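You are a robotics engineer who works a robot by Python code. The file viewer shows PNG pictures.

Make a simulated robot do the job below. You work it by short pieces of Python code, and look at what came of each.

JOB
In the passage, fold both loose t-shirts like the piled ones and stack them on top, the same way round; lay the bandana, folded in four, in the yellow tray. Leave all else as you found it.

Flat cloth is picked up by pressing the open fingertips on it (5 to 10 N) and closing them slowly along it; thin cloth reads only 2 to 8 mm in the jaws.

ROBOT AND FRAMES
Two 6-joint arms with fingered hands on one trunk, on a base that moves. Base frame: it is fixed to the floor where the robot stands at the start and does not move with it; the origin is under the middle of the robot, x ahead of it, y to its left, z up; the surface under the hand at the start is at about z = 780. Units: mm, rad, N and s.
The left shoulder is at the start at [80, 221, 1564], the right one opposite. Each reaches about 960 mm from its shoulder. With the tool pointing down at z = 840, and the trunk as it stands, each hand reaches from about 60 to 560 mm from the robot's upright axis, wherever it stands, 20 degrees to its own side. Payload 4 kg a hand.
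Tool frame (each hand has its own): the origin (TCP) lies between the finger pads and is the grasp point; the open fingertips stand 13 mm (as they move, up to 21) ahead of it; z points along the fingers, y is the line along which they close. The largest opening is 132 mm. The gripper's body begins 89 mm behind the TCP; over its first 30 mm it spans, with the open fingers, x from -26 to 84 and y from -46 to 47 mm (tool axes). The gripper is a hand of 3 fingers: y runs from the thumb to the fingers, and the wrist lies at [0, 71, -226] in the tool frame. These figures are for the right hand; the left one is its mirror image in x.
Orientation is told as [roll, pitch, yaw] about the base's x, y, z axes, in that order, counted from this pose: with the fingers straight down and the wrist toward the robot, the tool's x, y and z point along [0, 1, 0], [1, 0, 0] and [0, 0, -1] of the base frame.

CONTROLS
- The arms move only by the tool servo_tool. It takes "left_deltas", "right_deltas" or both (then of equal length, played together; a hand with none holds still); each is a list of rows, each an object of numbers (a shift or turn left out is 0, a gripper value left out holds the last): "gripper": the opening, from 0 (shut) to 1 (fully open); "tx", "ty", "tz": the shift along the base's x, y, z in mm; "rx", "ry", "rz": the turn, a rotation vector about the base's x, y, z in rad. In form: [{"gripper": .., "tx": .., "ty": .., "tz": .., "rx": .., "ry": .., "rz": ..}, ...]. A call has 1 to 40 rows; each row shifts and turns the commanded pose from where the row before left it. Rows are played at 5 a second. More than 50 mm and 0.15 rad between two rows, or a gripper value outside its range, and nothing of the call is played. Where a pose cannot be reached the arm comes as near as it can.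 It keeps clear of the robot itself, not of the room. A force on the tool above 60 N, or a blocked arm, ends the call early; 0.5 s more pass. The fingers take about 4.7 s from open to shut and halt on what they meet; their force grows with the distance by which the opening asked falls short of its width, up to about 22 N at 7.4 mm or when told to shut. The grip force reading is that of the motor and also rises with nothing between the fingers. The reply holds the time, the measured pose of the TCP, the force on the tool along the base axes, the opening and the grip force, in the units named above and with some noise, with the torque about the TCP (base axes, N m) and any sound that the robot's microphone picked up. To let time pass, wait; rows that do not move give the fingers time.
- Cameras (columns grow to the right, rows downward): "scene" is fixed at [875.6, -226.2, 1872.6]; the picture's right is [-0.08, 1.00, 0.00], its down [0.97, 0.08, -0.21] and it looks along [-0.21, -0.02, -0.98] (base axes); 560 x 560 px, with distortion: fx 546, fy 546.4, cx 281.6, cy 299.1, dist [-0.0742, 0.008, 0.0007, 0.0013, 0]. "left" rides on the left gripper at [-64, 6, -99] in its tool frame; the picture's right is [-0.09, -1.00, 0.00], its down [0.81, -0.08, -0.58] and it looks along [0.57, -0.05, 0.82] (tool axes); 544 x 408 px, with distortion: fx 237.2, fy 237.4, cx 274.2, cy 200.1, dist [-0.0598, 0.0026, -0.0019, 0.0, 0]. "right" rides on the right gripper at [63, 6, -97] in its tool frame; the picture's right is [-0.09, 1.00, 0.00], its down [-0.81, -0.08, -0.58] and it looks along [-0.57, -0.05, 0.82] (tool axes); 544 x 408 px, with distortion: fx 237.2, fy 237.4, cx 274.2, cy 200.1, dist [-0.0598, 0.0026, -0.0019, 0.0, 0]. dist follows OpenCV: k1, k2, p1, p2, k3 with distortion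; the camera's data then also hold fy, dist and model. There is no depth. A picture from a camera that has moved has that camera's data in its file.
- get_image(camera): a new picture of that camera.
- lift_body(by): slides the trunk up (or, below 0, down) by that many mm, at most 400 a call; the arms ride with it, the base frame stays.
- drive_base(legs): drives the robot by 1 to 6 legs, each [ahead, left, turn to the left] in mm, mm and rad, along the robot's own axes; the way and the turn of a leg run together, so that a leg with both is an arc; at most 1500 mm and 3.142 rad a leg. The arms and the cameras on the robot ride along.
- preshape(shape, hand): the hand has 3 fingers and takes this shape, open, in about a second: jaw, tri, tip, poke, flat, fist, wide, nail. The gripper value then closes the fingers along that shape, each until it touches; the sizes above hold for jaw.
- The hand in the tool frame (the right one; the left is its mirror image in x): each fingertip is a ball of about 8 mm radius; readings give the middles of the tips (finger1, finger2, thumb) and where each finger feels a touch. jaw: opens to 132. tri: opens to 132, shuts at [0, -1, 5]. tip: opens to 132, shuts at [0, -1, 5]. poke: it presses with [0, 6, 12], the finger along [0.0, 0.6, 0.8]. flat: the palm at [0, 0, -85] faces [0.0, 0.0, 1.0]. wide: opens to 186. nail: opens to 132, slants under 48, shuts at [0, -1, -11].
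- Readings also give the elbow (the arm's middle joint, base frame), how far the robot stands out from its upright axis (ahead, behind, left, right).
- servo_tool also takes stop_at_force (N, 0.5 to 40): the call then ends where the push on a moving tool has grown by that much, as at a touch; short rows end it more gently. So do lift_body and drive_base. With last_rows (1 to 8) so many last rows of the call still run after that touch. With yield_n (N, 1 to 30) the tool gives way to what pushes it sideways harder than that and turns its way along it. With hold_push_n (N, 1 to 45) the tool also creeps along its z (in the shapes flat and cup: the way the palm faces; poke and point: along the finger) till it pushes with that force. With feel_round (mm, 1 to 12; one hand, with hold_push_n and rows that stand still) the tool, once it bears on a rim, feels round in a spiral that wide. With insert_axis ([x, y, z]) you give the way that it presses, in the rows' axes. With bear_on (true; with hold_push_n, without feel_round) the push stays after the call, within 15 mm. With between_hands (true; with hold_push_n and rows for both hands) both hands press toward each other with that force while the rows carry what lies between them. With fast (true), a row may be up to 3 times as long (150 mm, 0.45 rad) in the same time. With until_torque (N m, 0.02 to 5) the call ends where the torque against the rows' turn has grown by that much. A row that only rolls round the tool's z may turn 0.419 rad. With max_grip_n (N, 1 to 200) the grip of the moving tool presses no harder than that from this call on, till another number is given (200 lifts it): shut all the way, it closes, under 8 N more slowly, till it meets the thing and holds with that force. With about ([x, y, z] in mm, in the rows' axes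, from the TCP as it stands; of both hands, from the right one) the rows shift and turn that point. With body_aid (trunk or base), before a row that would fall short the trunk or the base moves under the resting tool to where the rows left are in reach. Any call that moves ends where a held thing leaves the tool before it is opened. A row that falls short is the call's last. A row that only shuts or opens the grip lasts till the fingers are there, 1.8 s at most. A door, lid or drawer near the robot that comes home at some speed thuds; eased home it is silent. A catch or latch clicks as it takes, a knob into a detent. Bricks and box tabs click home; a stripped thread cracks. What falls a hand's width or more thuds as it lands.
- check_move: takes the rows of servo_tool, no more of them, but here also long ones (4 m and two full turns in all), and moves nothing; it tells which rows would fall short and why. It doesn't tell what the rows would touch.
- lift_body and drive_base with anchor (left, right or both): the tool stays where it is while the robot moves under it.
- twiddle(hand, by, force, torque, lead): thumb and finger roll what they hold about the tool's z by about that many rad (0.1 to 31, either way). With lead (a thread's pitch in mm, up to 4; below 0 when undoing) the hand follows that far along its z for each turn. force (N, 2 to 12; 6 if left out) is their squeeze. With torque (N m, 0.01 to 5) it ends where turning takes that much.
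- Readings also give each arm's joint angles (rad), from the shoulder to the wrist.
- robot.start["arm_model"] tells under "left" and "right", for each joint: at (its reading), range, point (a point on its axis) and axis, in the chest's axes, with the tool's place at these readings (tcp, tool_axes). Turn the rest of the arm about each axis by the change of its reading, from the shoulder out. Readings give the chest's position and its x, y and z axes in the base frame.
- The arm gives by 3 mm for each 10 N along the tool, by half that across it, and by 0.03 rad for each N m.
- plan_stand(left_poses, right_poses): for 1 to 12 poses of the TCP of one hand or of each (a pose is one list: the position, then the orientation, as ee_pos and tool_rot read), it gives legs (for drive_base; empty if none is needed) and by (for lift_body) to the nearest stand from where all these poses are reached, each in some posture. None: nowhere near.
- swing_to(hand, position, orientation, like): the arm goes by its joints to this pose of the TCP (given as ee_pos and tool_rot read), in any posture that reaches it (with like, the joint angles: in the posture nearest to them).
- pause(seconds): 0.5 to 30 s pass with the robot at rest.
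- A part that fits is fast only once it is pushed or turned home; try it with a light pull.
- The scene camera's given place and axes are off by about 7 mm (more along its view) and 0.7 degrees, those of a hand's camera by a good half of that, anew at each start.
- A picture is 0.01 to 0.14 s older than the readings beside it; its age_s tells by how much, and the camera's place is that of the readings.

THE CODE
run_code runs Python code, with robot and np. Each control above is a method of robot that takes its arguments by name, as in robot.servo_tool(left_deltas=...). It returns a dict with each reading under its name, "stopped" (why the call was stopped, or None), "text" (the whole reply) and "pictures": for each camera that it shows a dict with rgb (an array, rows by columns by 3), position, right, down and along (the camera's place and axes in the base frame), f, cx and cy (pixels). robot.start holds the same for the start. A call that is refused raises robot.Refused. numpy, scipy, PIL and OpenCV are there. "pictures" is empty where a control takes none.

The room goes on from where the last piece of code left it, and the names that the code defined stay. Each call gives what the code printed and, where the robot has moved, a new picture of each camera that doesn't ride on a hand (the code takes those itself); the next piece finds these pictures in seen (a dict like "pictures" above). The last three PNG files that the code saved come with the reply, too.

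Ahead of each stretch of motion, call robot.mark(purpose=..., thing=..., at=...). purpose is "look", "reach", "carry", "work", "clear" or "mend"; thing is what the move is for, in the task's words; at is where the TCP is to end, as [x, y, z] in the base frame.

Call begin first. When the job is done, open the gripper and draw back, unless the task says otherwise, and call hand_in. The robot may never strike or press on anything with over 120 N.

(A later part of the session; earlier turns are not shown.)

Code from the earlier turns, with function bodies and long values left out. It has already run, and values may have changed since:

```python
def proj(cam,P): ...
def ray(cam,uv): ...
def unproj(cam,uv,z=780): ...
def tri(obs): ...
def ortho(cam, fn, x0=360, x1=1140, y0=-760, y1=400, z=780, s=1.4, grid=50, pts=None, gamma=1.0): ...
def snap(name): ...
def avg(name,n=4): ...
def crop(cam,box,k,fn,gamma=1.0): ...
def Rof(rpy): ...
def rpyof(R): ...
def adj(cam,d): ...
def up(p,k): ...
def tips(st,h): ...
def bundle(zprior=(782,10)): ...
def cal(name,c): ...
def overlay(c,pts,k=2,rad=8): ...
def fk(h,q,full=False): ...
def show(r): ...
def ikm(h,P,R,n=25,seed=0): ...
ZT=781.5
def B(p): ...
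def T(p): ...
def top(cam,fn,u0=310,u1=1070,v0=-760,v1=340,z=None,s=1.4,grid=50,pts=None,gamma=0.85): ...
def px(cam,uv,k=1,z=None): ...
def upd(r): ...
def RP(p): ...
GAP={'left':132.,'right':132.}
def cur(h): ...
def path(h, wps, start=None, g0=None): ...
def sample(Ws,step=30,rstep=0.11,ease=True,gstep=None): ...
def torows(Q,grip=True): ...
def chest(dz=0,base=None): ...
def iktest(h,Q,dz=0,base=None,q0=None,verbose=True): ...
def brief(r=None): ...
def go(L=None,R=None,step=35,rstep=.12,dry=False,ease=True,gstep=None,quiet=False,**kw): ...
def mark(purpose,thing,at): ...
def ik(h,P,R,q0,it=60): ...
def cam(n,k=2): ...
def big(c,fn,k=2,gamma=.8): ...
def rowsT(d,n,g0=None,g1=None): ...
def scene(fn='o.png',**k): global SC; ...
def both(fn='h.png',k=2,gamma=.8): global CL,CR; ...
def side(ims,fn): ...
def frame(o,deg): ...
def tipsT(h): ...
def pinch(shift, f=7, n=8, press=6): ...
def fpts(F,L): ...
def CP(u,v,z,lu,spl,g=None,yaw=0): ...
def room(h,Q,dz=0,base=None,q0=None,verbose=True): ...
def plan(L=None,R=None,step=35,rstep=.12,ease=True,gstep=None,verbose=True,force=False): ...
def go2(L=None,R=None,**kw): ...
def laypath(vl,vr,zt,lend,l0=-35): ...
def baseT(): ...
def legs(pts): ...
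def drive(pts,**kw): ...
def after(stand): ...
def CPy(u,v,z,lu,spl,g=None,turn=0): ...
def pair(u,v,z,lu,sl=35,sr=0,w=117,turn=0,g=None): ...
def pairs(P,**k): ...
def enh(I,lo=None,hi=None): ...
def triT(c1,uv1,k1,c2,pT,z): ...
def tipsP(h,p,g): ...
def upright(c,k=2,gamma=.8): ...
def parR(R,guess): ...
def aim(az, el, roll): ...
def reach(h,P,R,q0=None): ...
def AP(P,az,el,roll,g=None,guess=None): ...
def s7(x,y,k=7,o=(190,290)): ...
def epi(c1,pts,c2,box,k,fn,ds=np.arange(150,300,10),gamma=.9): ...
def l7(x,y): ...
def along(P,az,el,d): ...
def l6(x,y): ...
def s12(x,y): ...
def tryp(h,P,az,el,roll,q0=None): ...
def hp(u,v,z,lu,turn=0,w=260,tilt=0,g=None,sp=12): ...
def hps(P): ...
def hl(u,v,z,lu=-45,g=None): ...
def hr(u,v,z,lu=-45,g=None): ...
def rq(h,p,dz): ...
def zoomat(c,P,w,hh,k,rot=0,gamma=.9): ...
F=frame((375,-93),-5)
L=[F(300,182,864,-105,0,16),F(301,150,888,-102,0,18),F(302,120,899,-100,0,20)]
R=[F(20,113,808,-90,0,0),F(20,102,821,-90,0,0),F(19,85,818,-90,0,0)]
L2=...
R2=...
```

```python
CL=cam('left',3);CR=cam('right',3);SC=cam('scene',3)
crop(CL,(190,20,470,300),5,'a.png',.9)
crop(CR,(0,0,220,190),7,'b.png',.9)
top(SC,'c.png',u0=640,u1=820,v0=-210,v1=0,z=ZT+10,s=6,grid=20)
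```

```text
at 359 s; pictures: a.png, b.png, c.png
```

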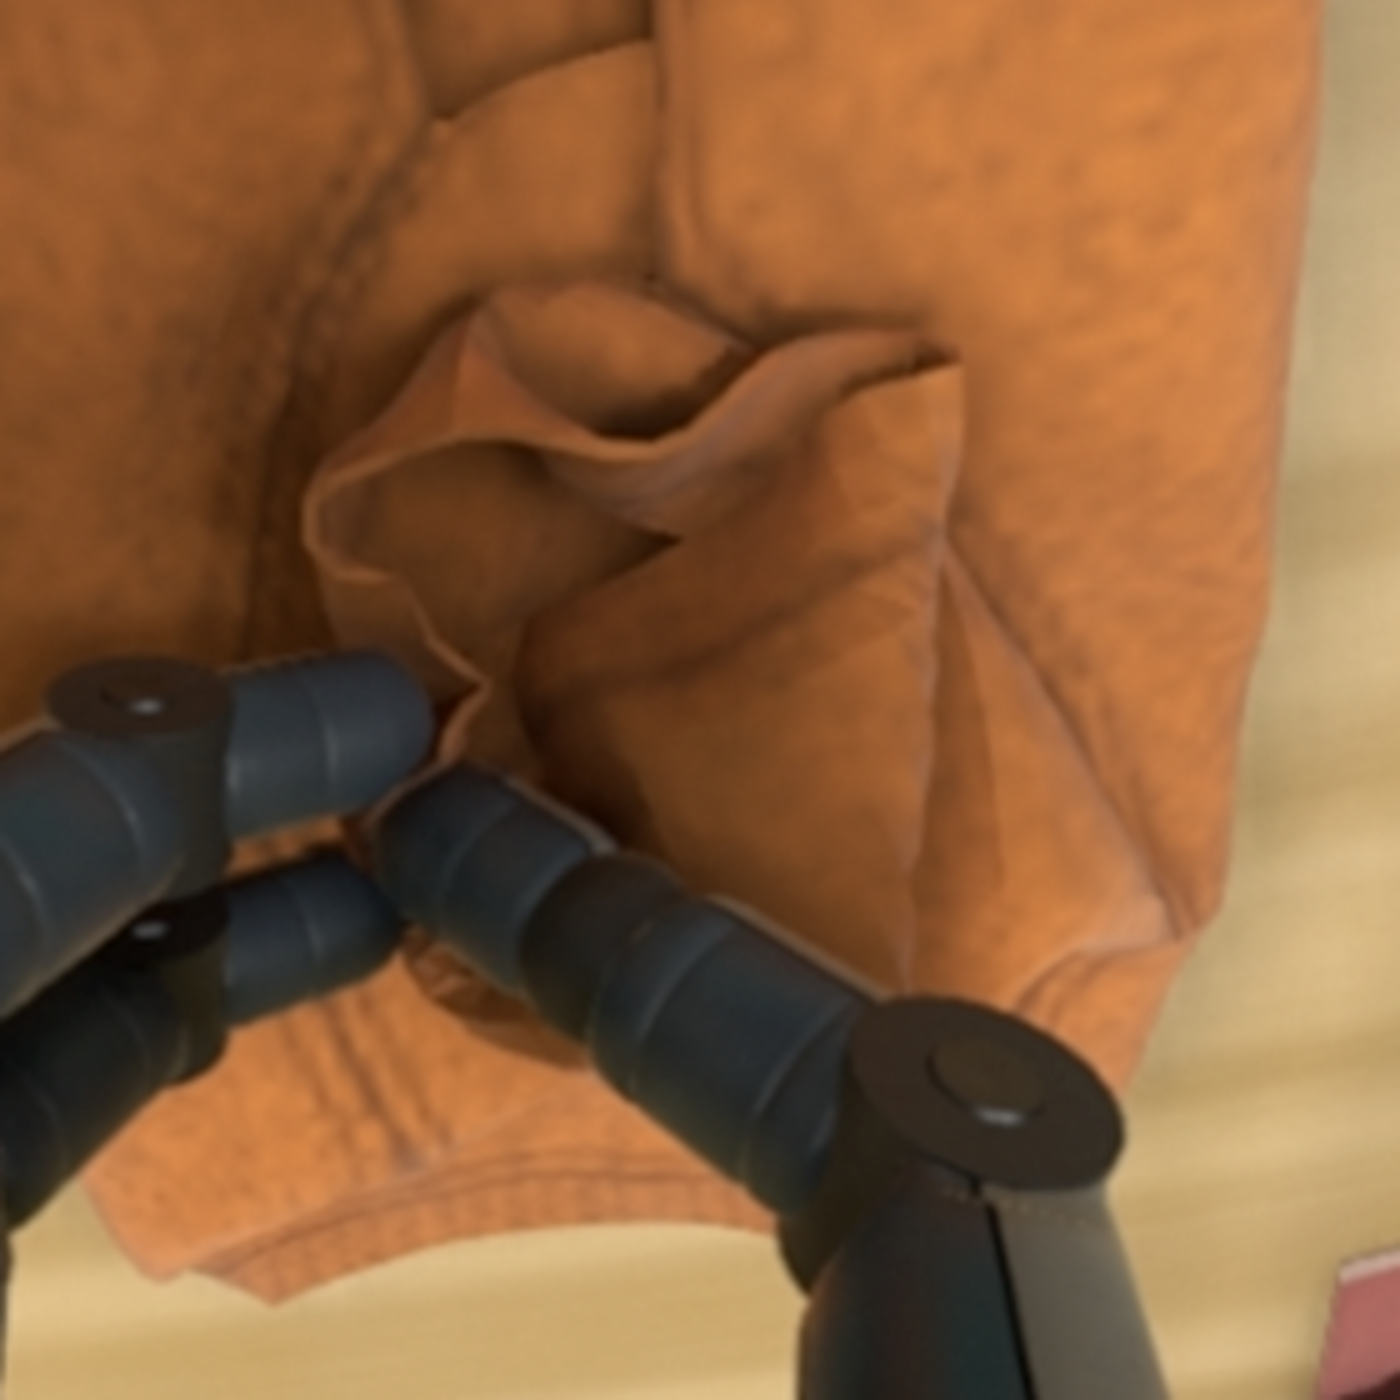

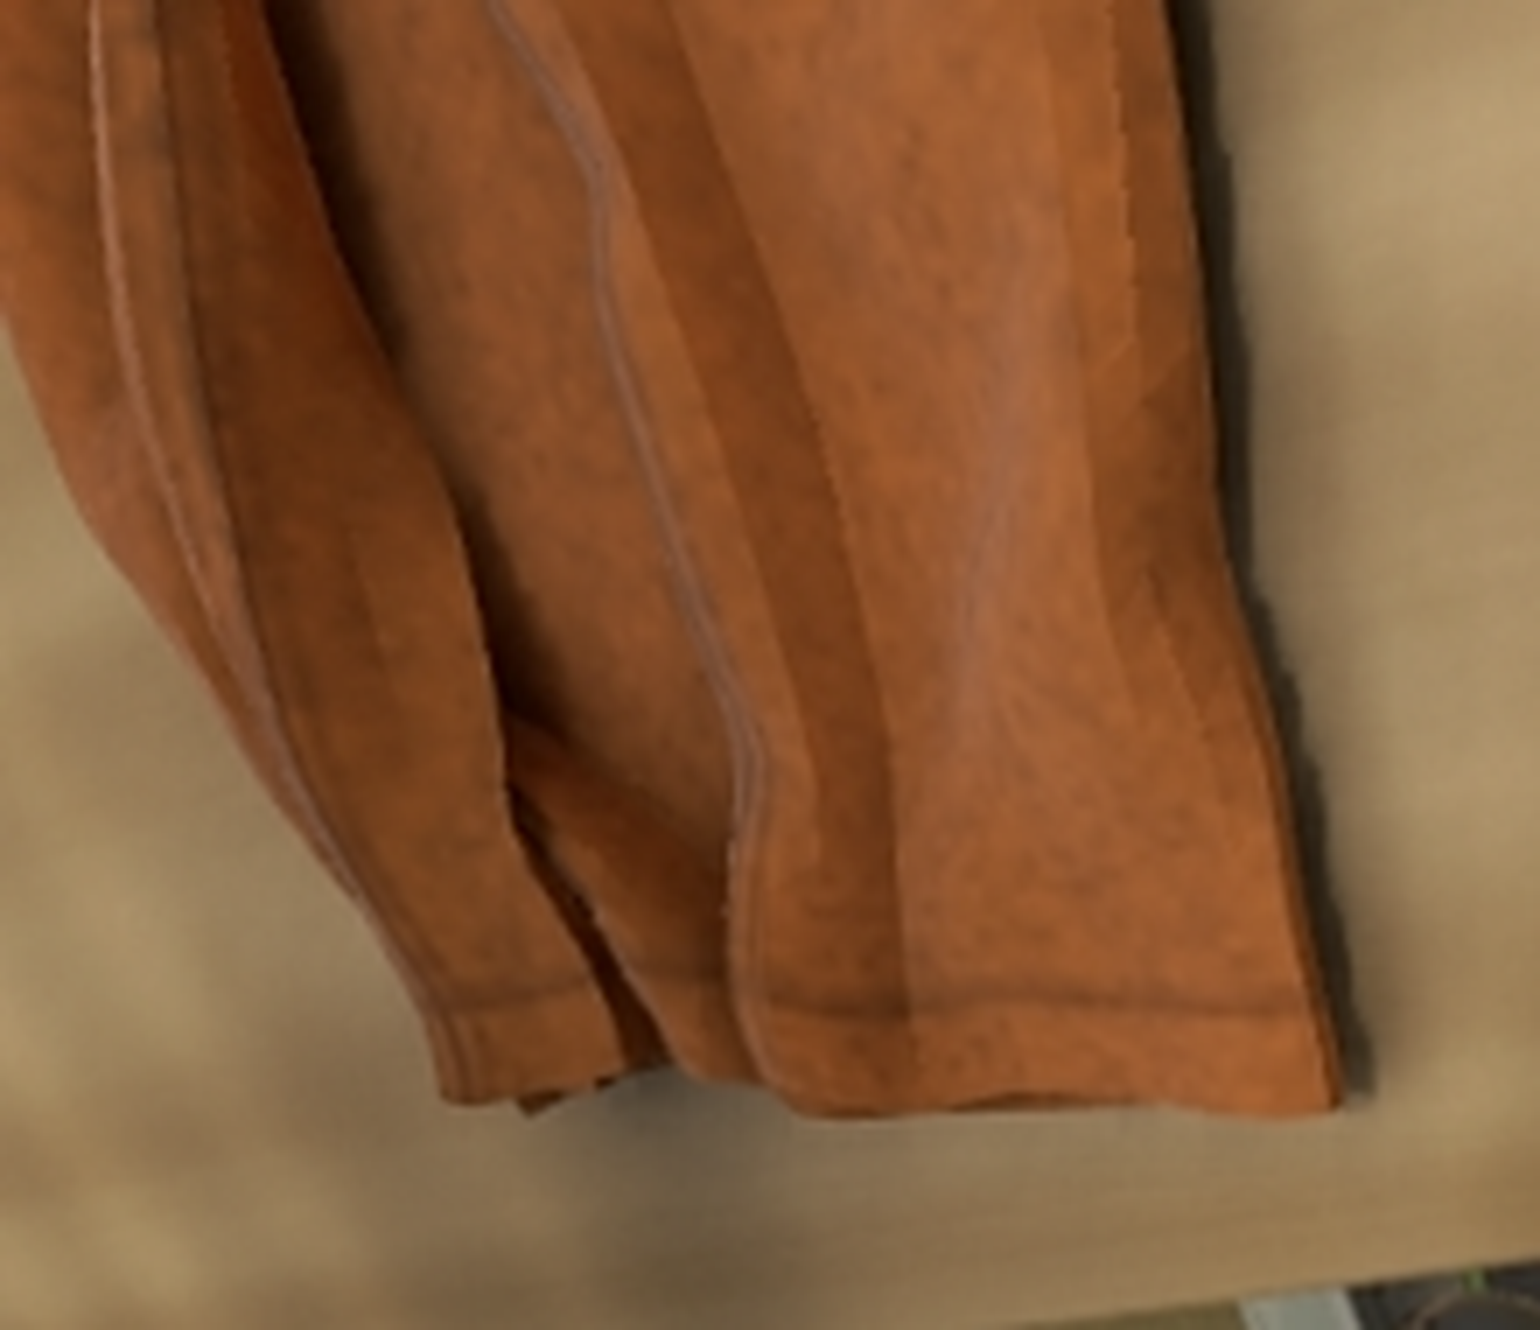

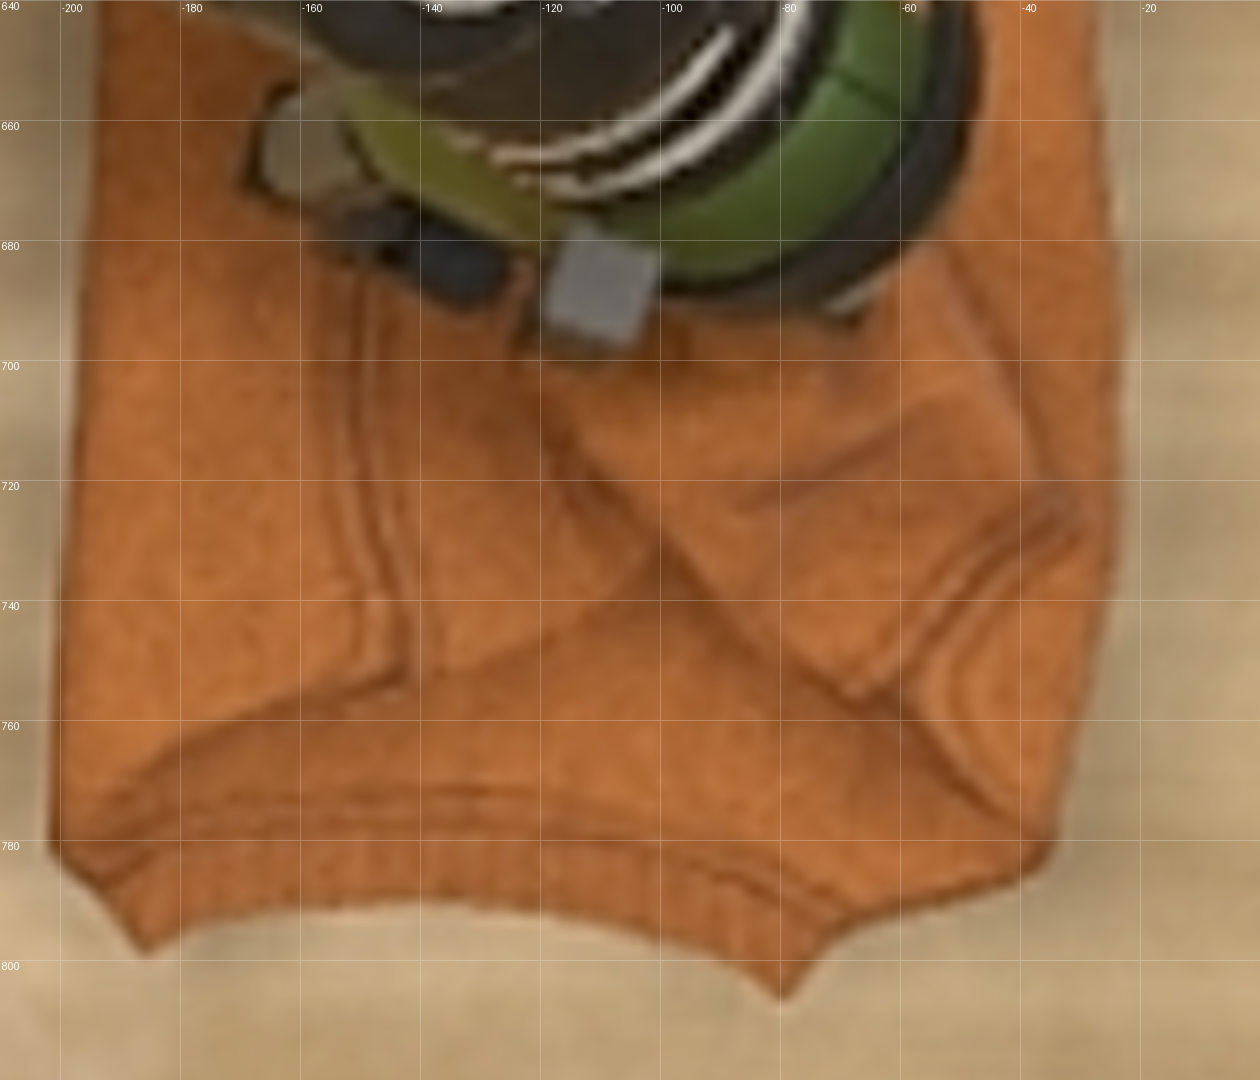

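```python
L=[[697,-135,850,-110,-7,6,None],[716,-156,838,-110,-14,12,None],[718,-162,822,-110,-15,13,None]]
if plan(L,None,step=12):
    r=go2(L,None,step=12)
    CL=cam('left',2);crop(CL,(130,0,500,320),4,'a.png',.9)
    scene('o.png',u0=300,u1=850,v0=-300,v1=250,s=2)
```

```text
9 rows every row is in reach
left OK bad [] elbow v -26..-8 u 335..363 z>1063 | wrist v -192..-175 u 635..657 z>1043 | cam v>-121 | j3>0.55 j5<1.66 j6<1.44
left [ 718.5 -161.8  822.3 -109.9  -14.8   13.1] F [0.5, -1.2, 1.3] gap 6.5 grip 22.0
right [ 356.6 -242.2  869.7  -97.    -6.9   -7.3] F [0.4, 0.8, 0.1] gap 50.3 grip 0.1
t 361.1 stopped None chest z 1301.4 base [5.9, -84.9, 0.078]
  > left joints allow a turn about the tool's z of: [1.396, -0.698]
  > stops so far: 1
at 361 s; pictures: scene, a.png, o.png
```

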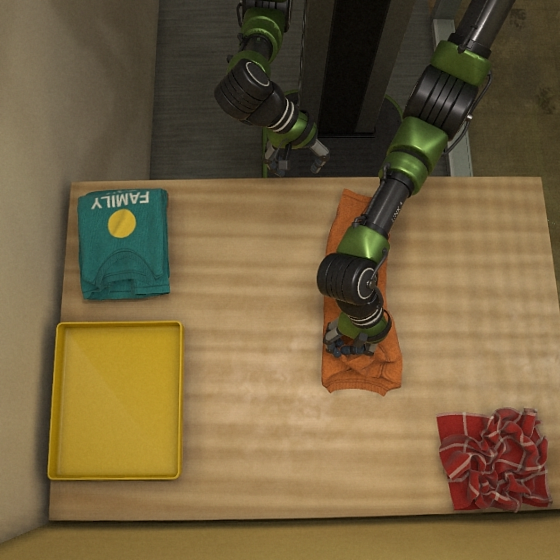

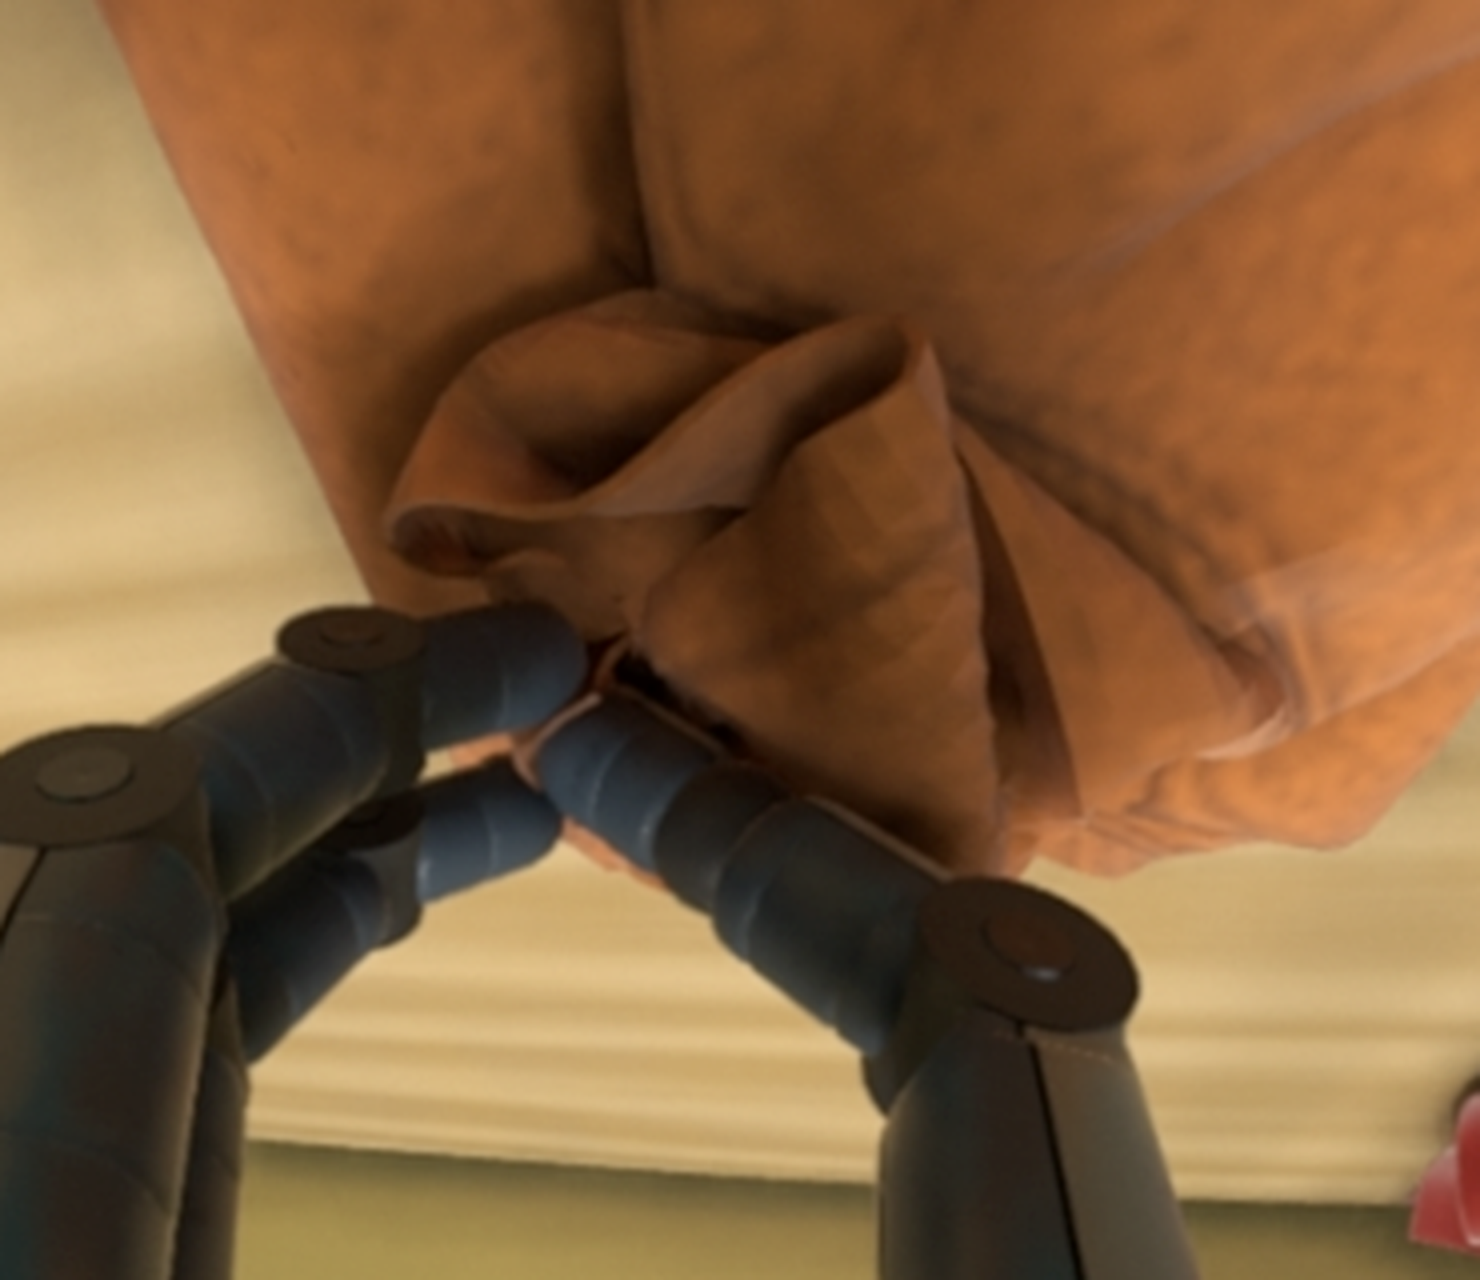

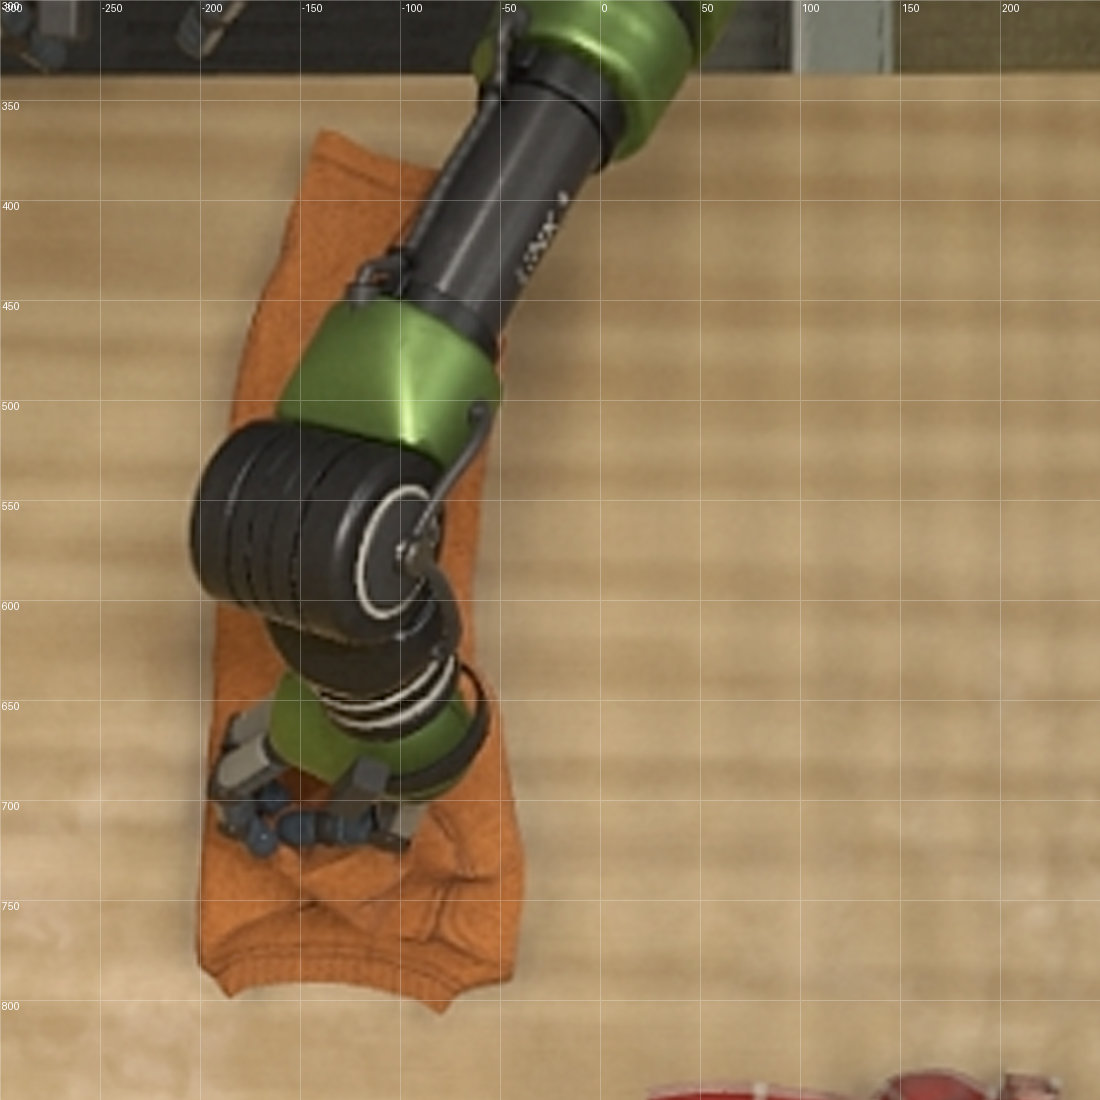

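```python
mark('mend','orange t-shirt left side',F(296,130,888))
L=[F(338,-22,866,-104,-11,13),F(316,28,904,-102,-5,15),F(300,82,908,-100,0,18),F(294,132,886,-100,0,22)]
if plan(L,None,step=16):
    r=go2(L,None,step=16)
    both('h.png');scene('o.png',u0=300,u1=850,v0=-300,v1=250,s=2)
```

```text
17 rows every row is in reach
left OK bad [] elbow v -10..90 u 336..351 z>1033 | wrist v -177..34 u 636..669 z>1043 | cam v>-121 | j3>0.82 j5<1.89 j6<1.74
left [ 679.4   12.9  885.9 -105.     1.9   22. ] F [0.2, -0.7, 0.1] gap 6.5 grip 22.4
right [ 356.5 -241.9  869.8  -97.    -6.9   -7.3] F [0.2, 0.7, -0.2] gap 50.3 grip 0.0
t 364.9 stopped None chest z 1301.4 base [5.9, -84.9, 0.078]
  > left joints allow a turn about the tool's z of: [1.396, -0.349]
  > stops so far: 1
at 365 s; pictures: scene, h.png, o.png
```

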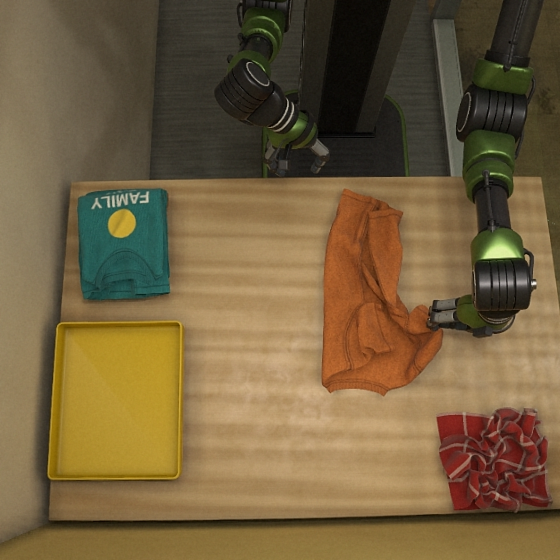

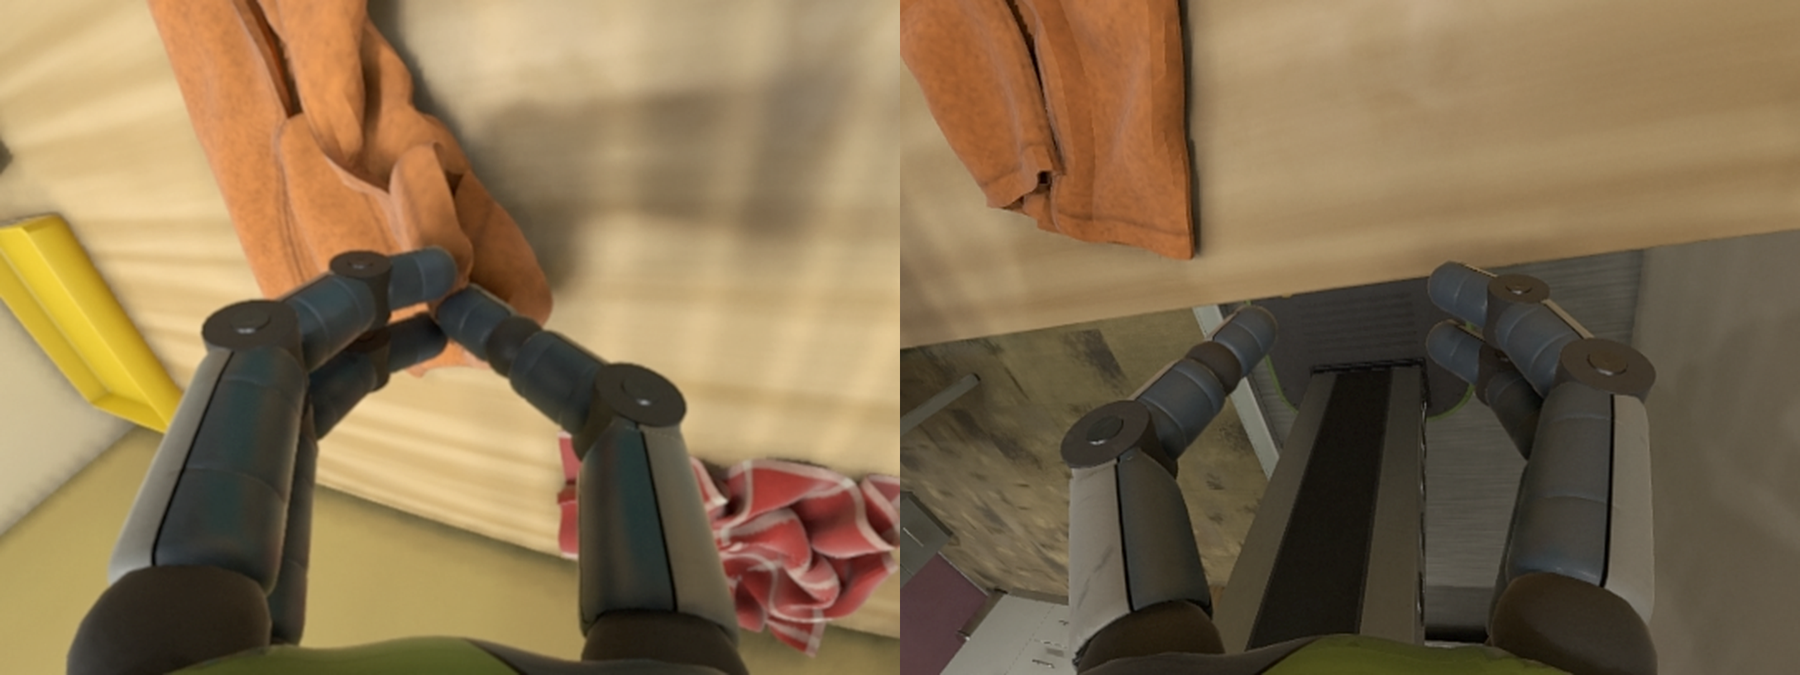

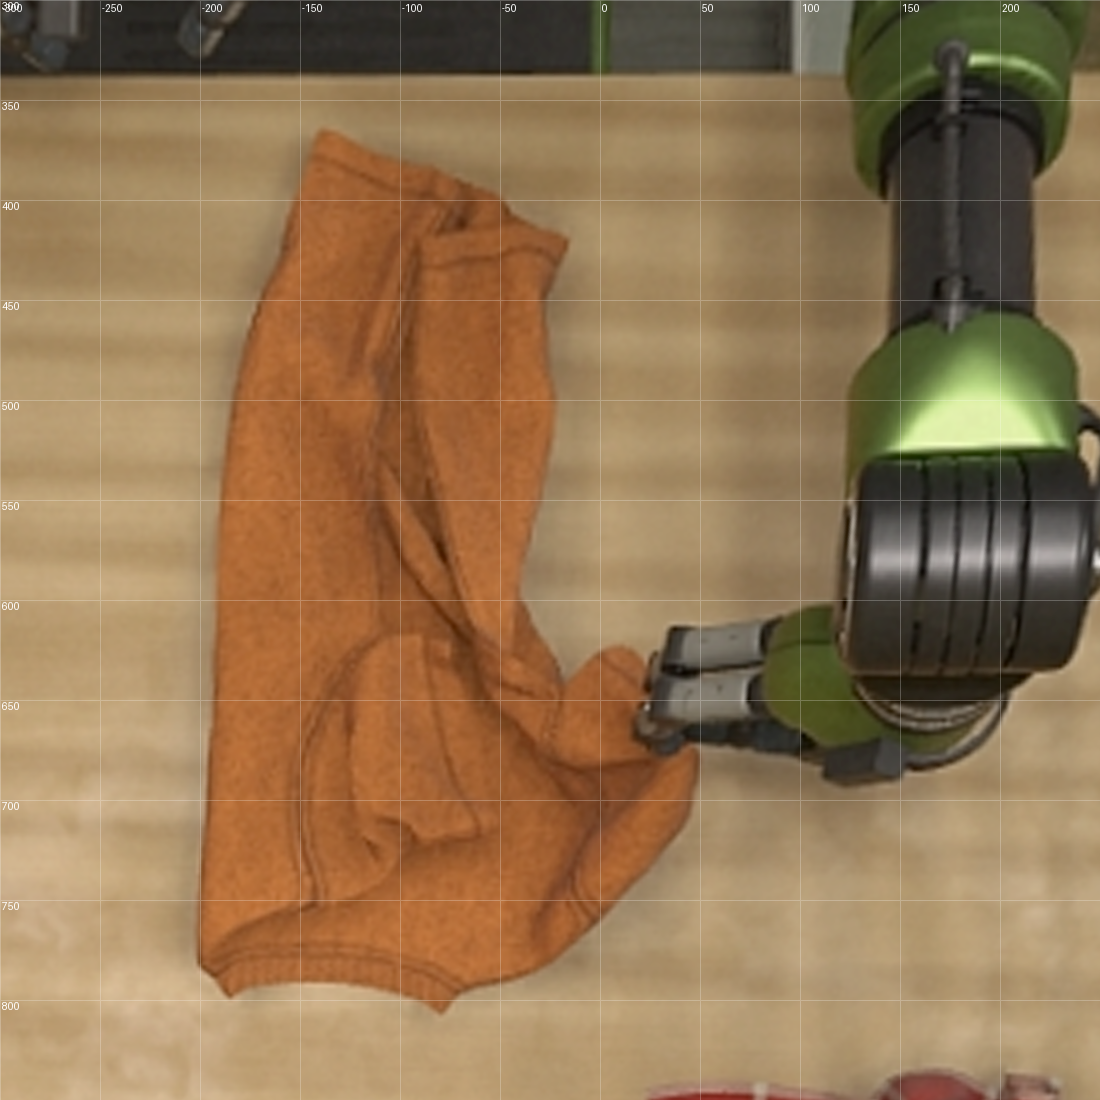

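```python
R=[[385,-130,872,-99,-3,-3,36],[428,-45,858,-103,0,0,26],[434,-32,842,-103,0,0,24]]
if plan(None,R,step=30):
    mark('mend','orange t-shirt left hem corner',[436,-30,803])
    r=go2(None,R,step=30)
    CR0=CR if False else None
    CR=cam('right',3);crop(CR,(130,20,430,260),5,'a.png',.8)
    top(CR,'c.png',u0=370,u1=500,v0=-110,v1=30,z=ZT+15,s=7,grid=20);print(tipsT('right'))
    top(SC,'b.png',u0=370,u1=500,v0=-110,v1=30,z=ZT+15,s=7,grid=20)
```

```text
10 rows every row is in reach
right OK bad [] elbow v -312..-264 u 17..148 z>922 | wrist v -340..-101 u 321..418 z>1068 | cam v>-271 | j3>1.97 j5<1.88 j6<2.47
left [ 679.3   13.4  885.8 -105.     1.9   22. ] F [0.2, -0.8, 0.1] gap 6.5 grip 21.6
right [ 434.2  -31.5  841.6 -102.9    0.1    0.1] F [0.5, 0.2, 0.1] gap 22.4 grip 0.1
t 367.6 stopped None chest z 1301.4 base [5.9, -84.9, 0.078]
  > right joints allow a turn about the tool's z of: [0.524, -0.873]
  > stops so far: 1
[[441.582 -52.909 836.514]
 [418.498 -48.43  835.863]
 [438.745 -11.214 837.759]]
at 368 s; pictures: scene, a.png, c.png, b.png
```

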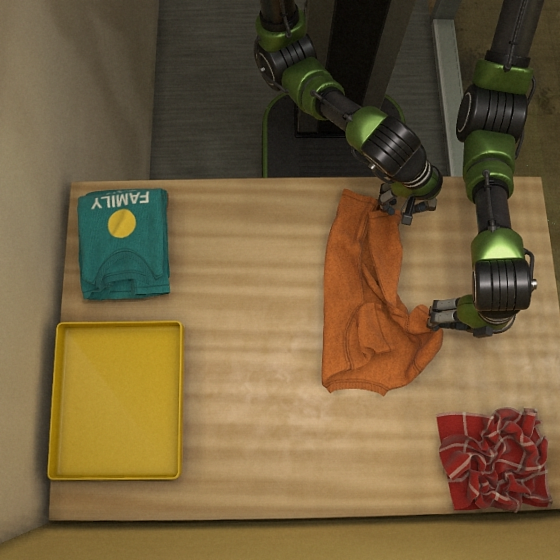

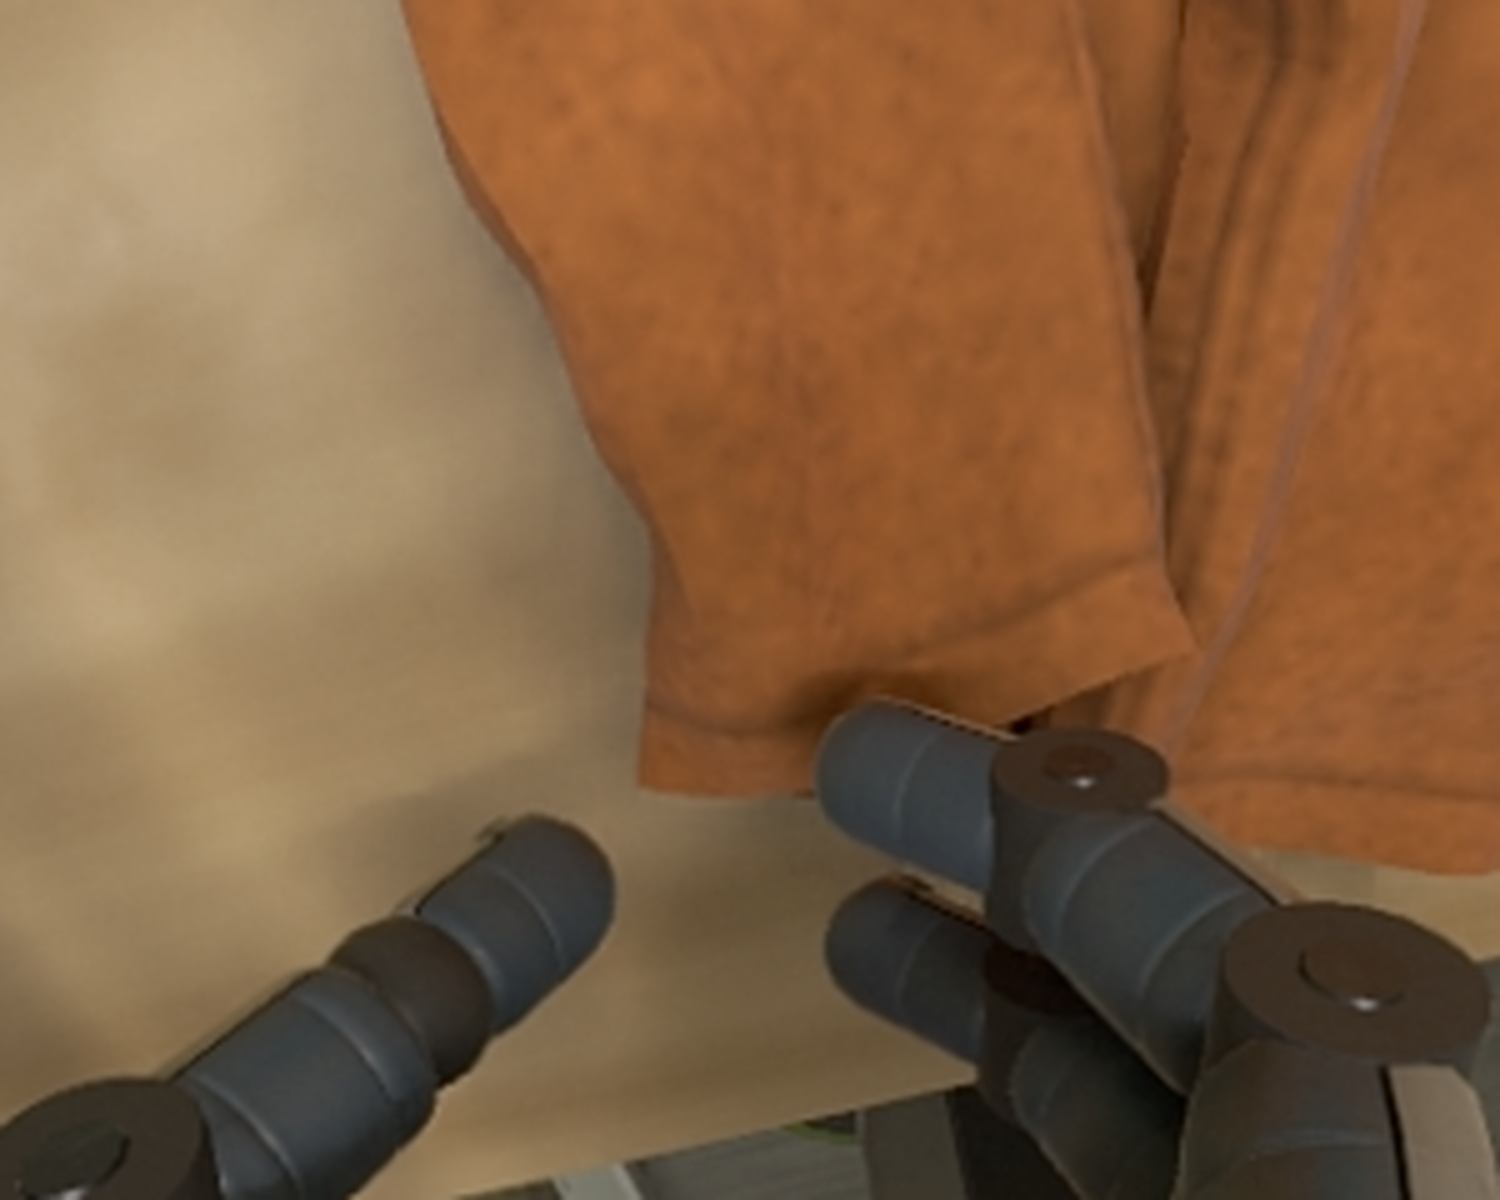

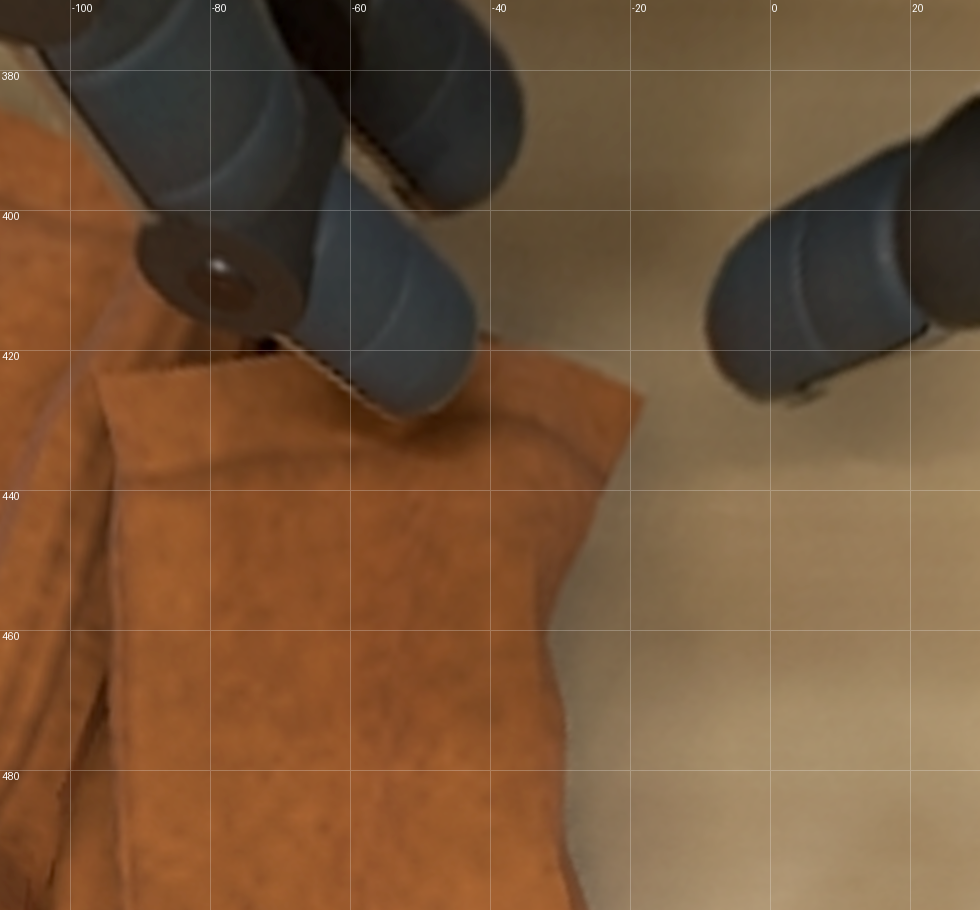

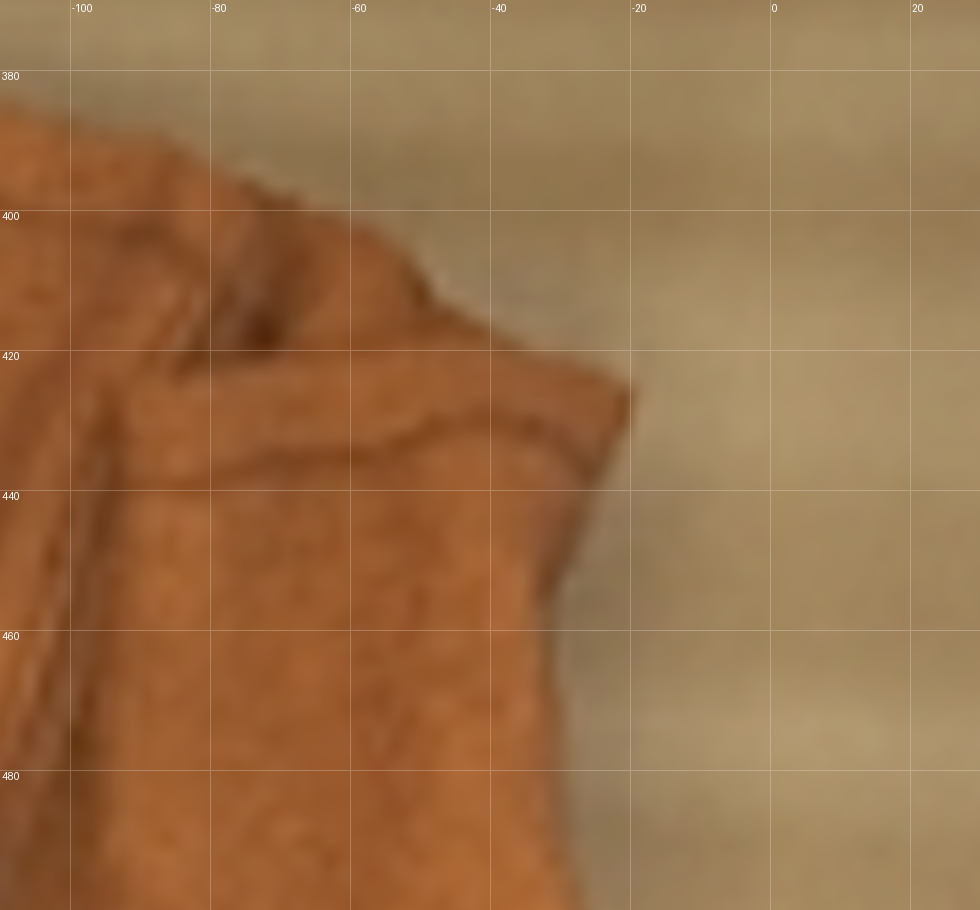

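```python
R=[[441,-72,828,-94,0,0,20],[444,-86,812,-91,0,0,20],[444,-86.5,800,-91,0,0,20]]
r=go2(None,R,step=14,stop_at_force=5)
c1=cam('right',1)
r=upd(robot.servo_tool(right_deltas=rowsT([0,8,0],5,20,0)+[{}]*2));GAP['right']=0;brief(r)
CR=cam('right',2)
side([crop(c1,(180,90,360,250),5,None,.7),crop(CR,(180,90,360,250),5,None,.7)],'a.png')
```

```text
left [ 679.4   13.3  885.9 -105.     1.9   22. ] F [0.2, -0.7, 0.2] gap 6.5 grip 21.4
right [443.9 -86.8 800.6 -91.6   0.2  -0.2] F [0.3, 0.5, 0.4] gap 20.1 grip 0.0
t 371.1 stopped None chest z 1301.4 base [5.9, -84.9, 0.078]
  > right joints allow a turn about the tool's z of: [0.873, -0.524]
  > stops so far: 1
left [ 679.4   13.3  885.9 -105.     1.9   22. ] F [0.4, -0.8, 0.3] gap 6.5 grip 22.3
right [443.9 -79.4 800.  -91.1  -0.2  -0.1] F [0.7, 0.1, 0.1] gap 9.9 grip 22.3
t 372.9 stopped None chest z 1301.4 base [5.9, -84.9, 0.078]
  > left_mean force: [0.29, -0.82, 0.3]
  > right_mean force: [0.78, 0.04, -0.01]
  > right joints allow a turn about the tool's z of: [0.873, -0.524]
  > stops so far: 1
at 373 s; pictures: scene, a.png
```

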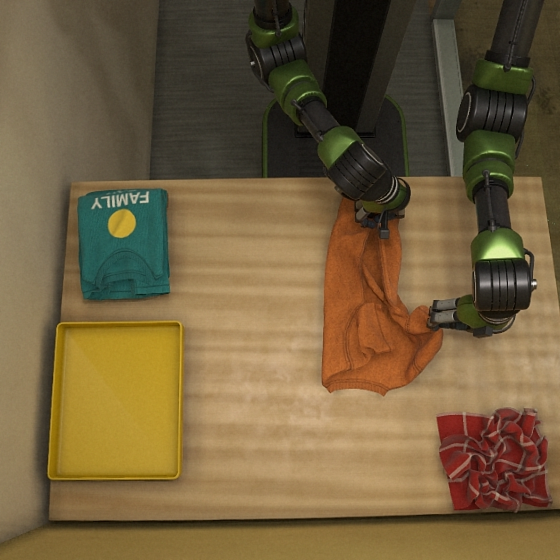

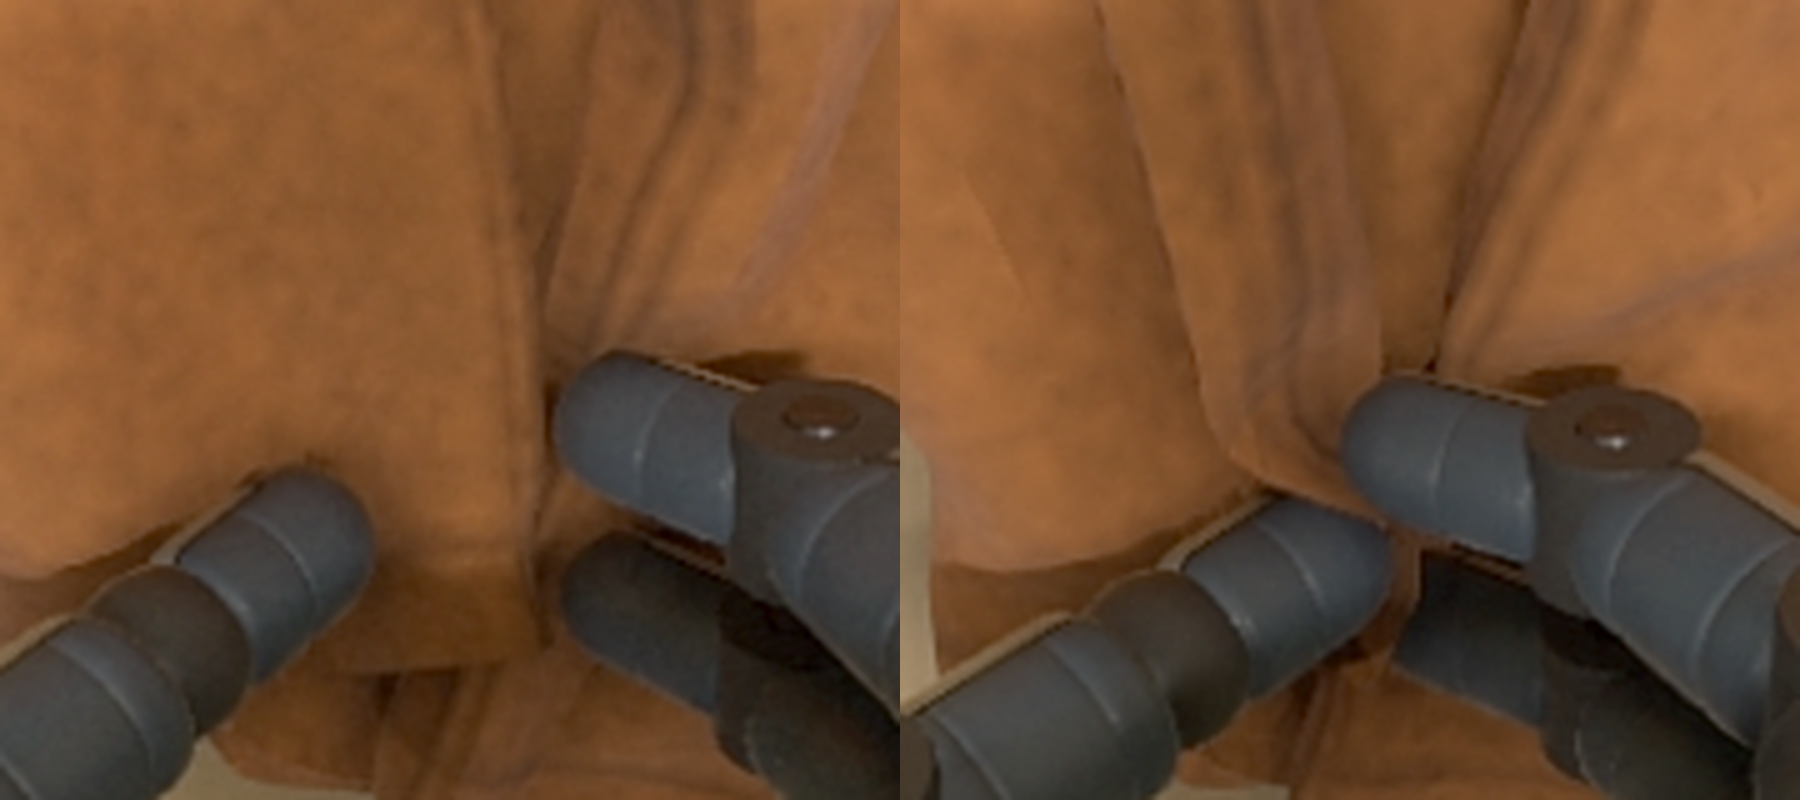

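```python
L=[F(294,140,884,-100,0,22),F(293,160,872,-102,0,23),F(291,180,856,-104,0,24),F(290,190,842,-105,0,24)]
R=[[441,-72,838,-92,0,0,None],[426,-28,860,-92,0,0,None],[406,18,848,-92,0,0,None],[398,44,822,-92,0,0,None]]
if plan(L,R,step=16):
    r=go2(L,R,step=16)
    both('h.png');scene('o.png',u0=300,u1=850,v0=-300,v1=250,s=2)
```

```text
14 rows every row is in reach
left OK bad [] elbow v 90..121 u 326..341 z>1016 | wrist v 35..102 u 665..670 z>1076 | cam v>65 | j3>1.24 j5<1.84 j6<1.88
right OK bad [] elbow v -281..-242 u 139..159 z>928 | wrist v -151..-27 u 396..442 z>1025 | cam v>-87 | j3>1.85 j5<1.70 j6<2.42
left [ 680.5   71.1  842.3 -109.9    2.1   23.7] F [-0.2, -1.1, 0.1] gap 6.5 grip 21.9
right [397.7  45.2 822.3 -92.2   0.3  -0. ] F [0.4, 0.1, 0.0] gap 9.9 grip 21.9
t 376.2 stopped None chest z 1301.4 base [5.9, -84.9, 0.078]
  > left joints allow a turn about the tool's z of: [1.047, -0.698]
  > right joints allow a turn about the tool's z of: [0.524, -0.873]
  > stops so far: 1
at 376 s; pictures: scene, h.png, o.png
```

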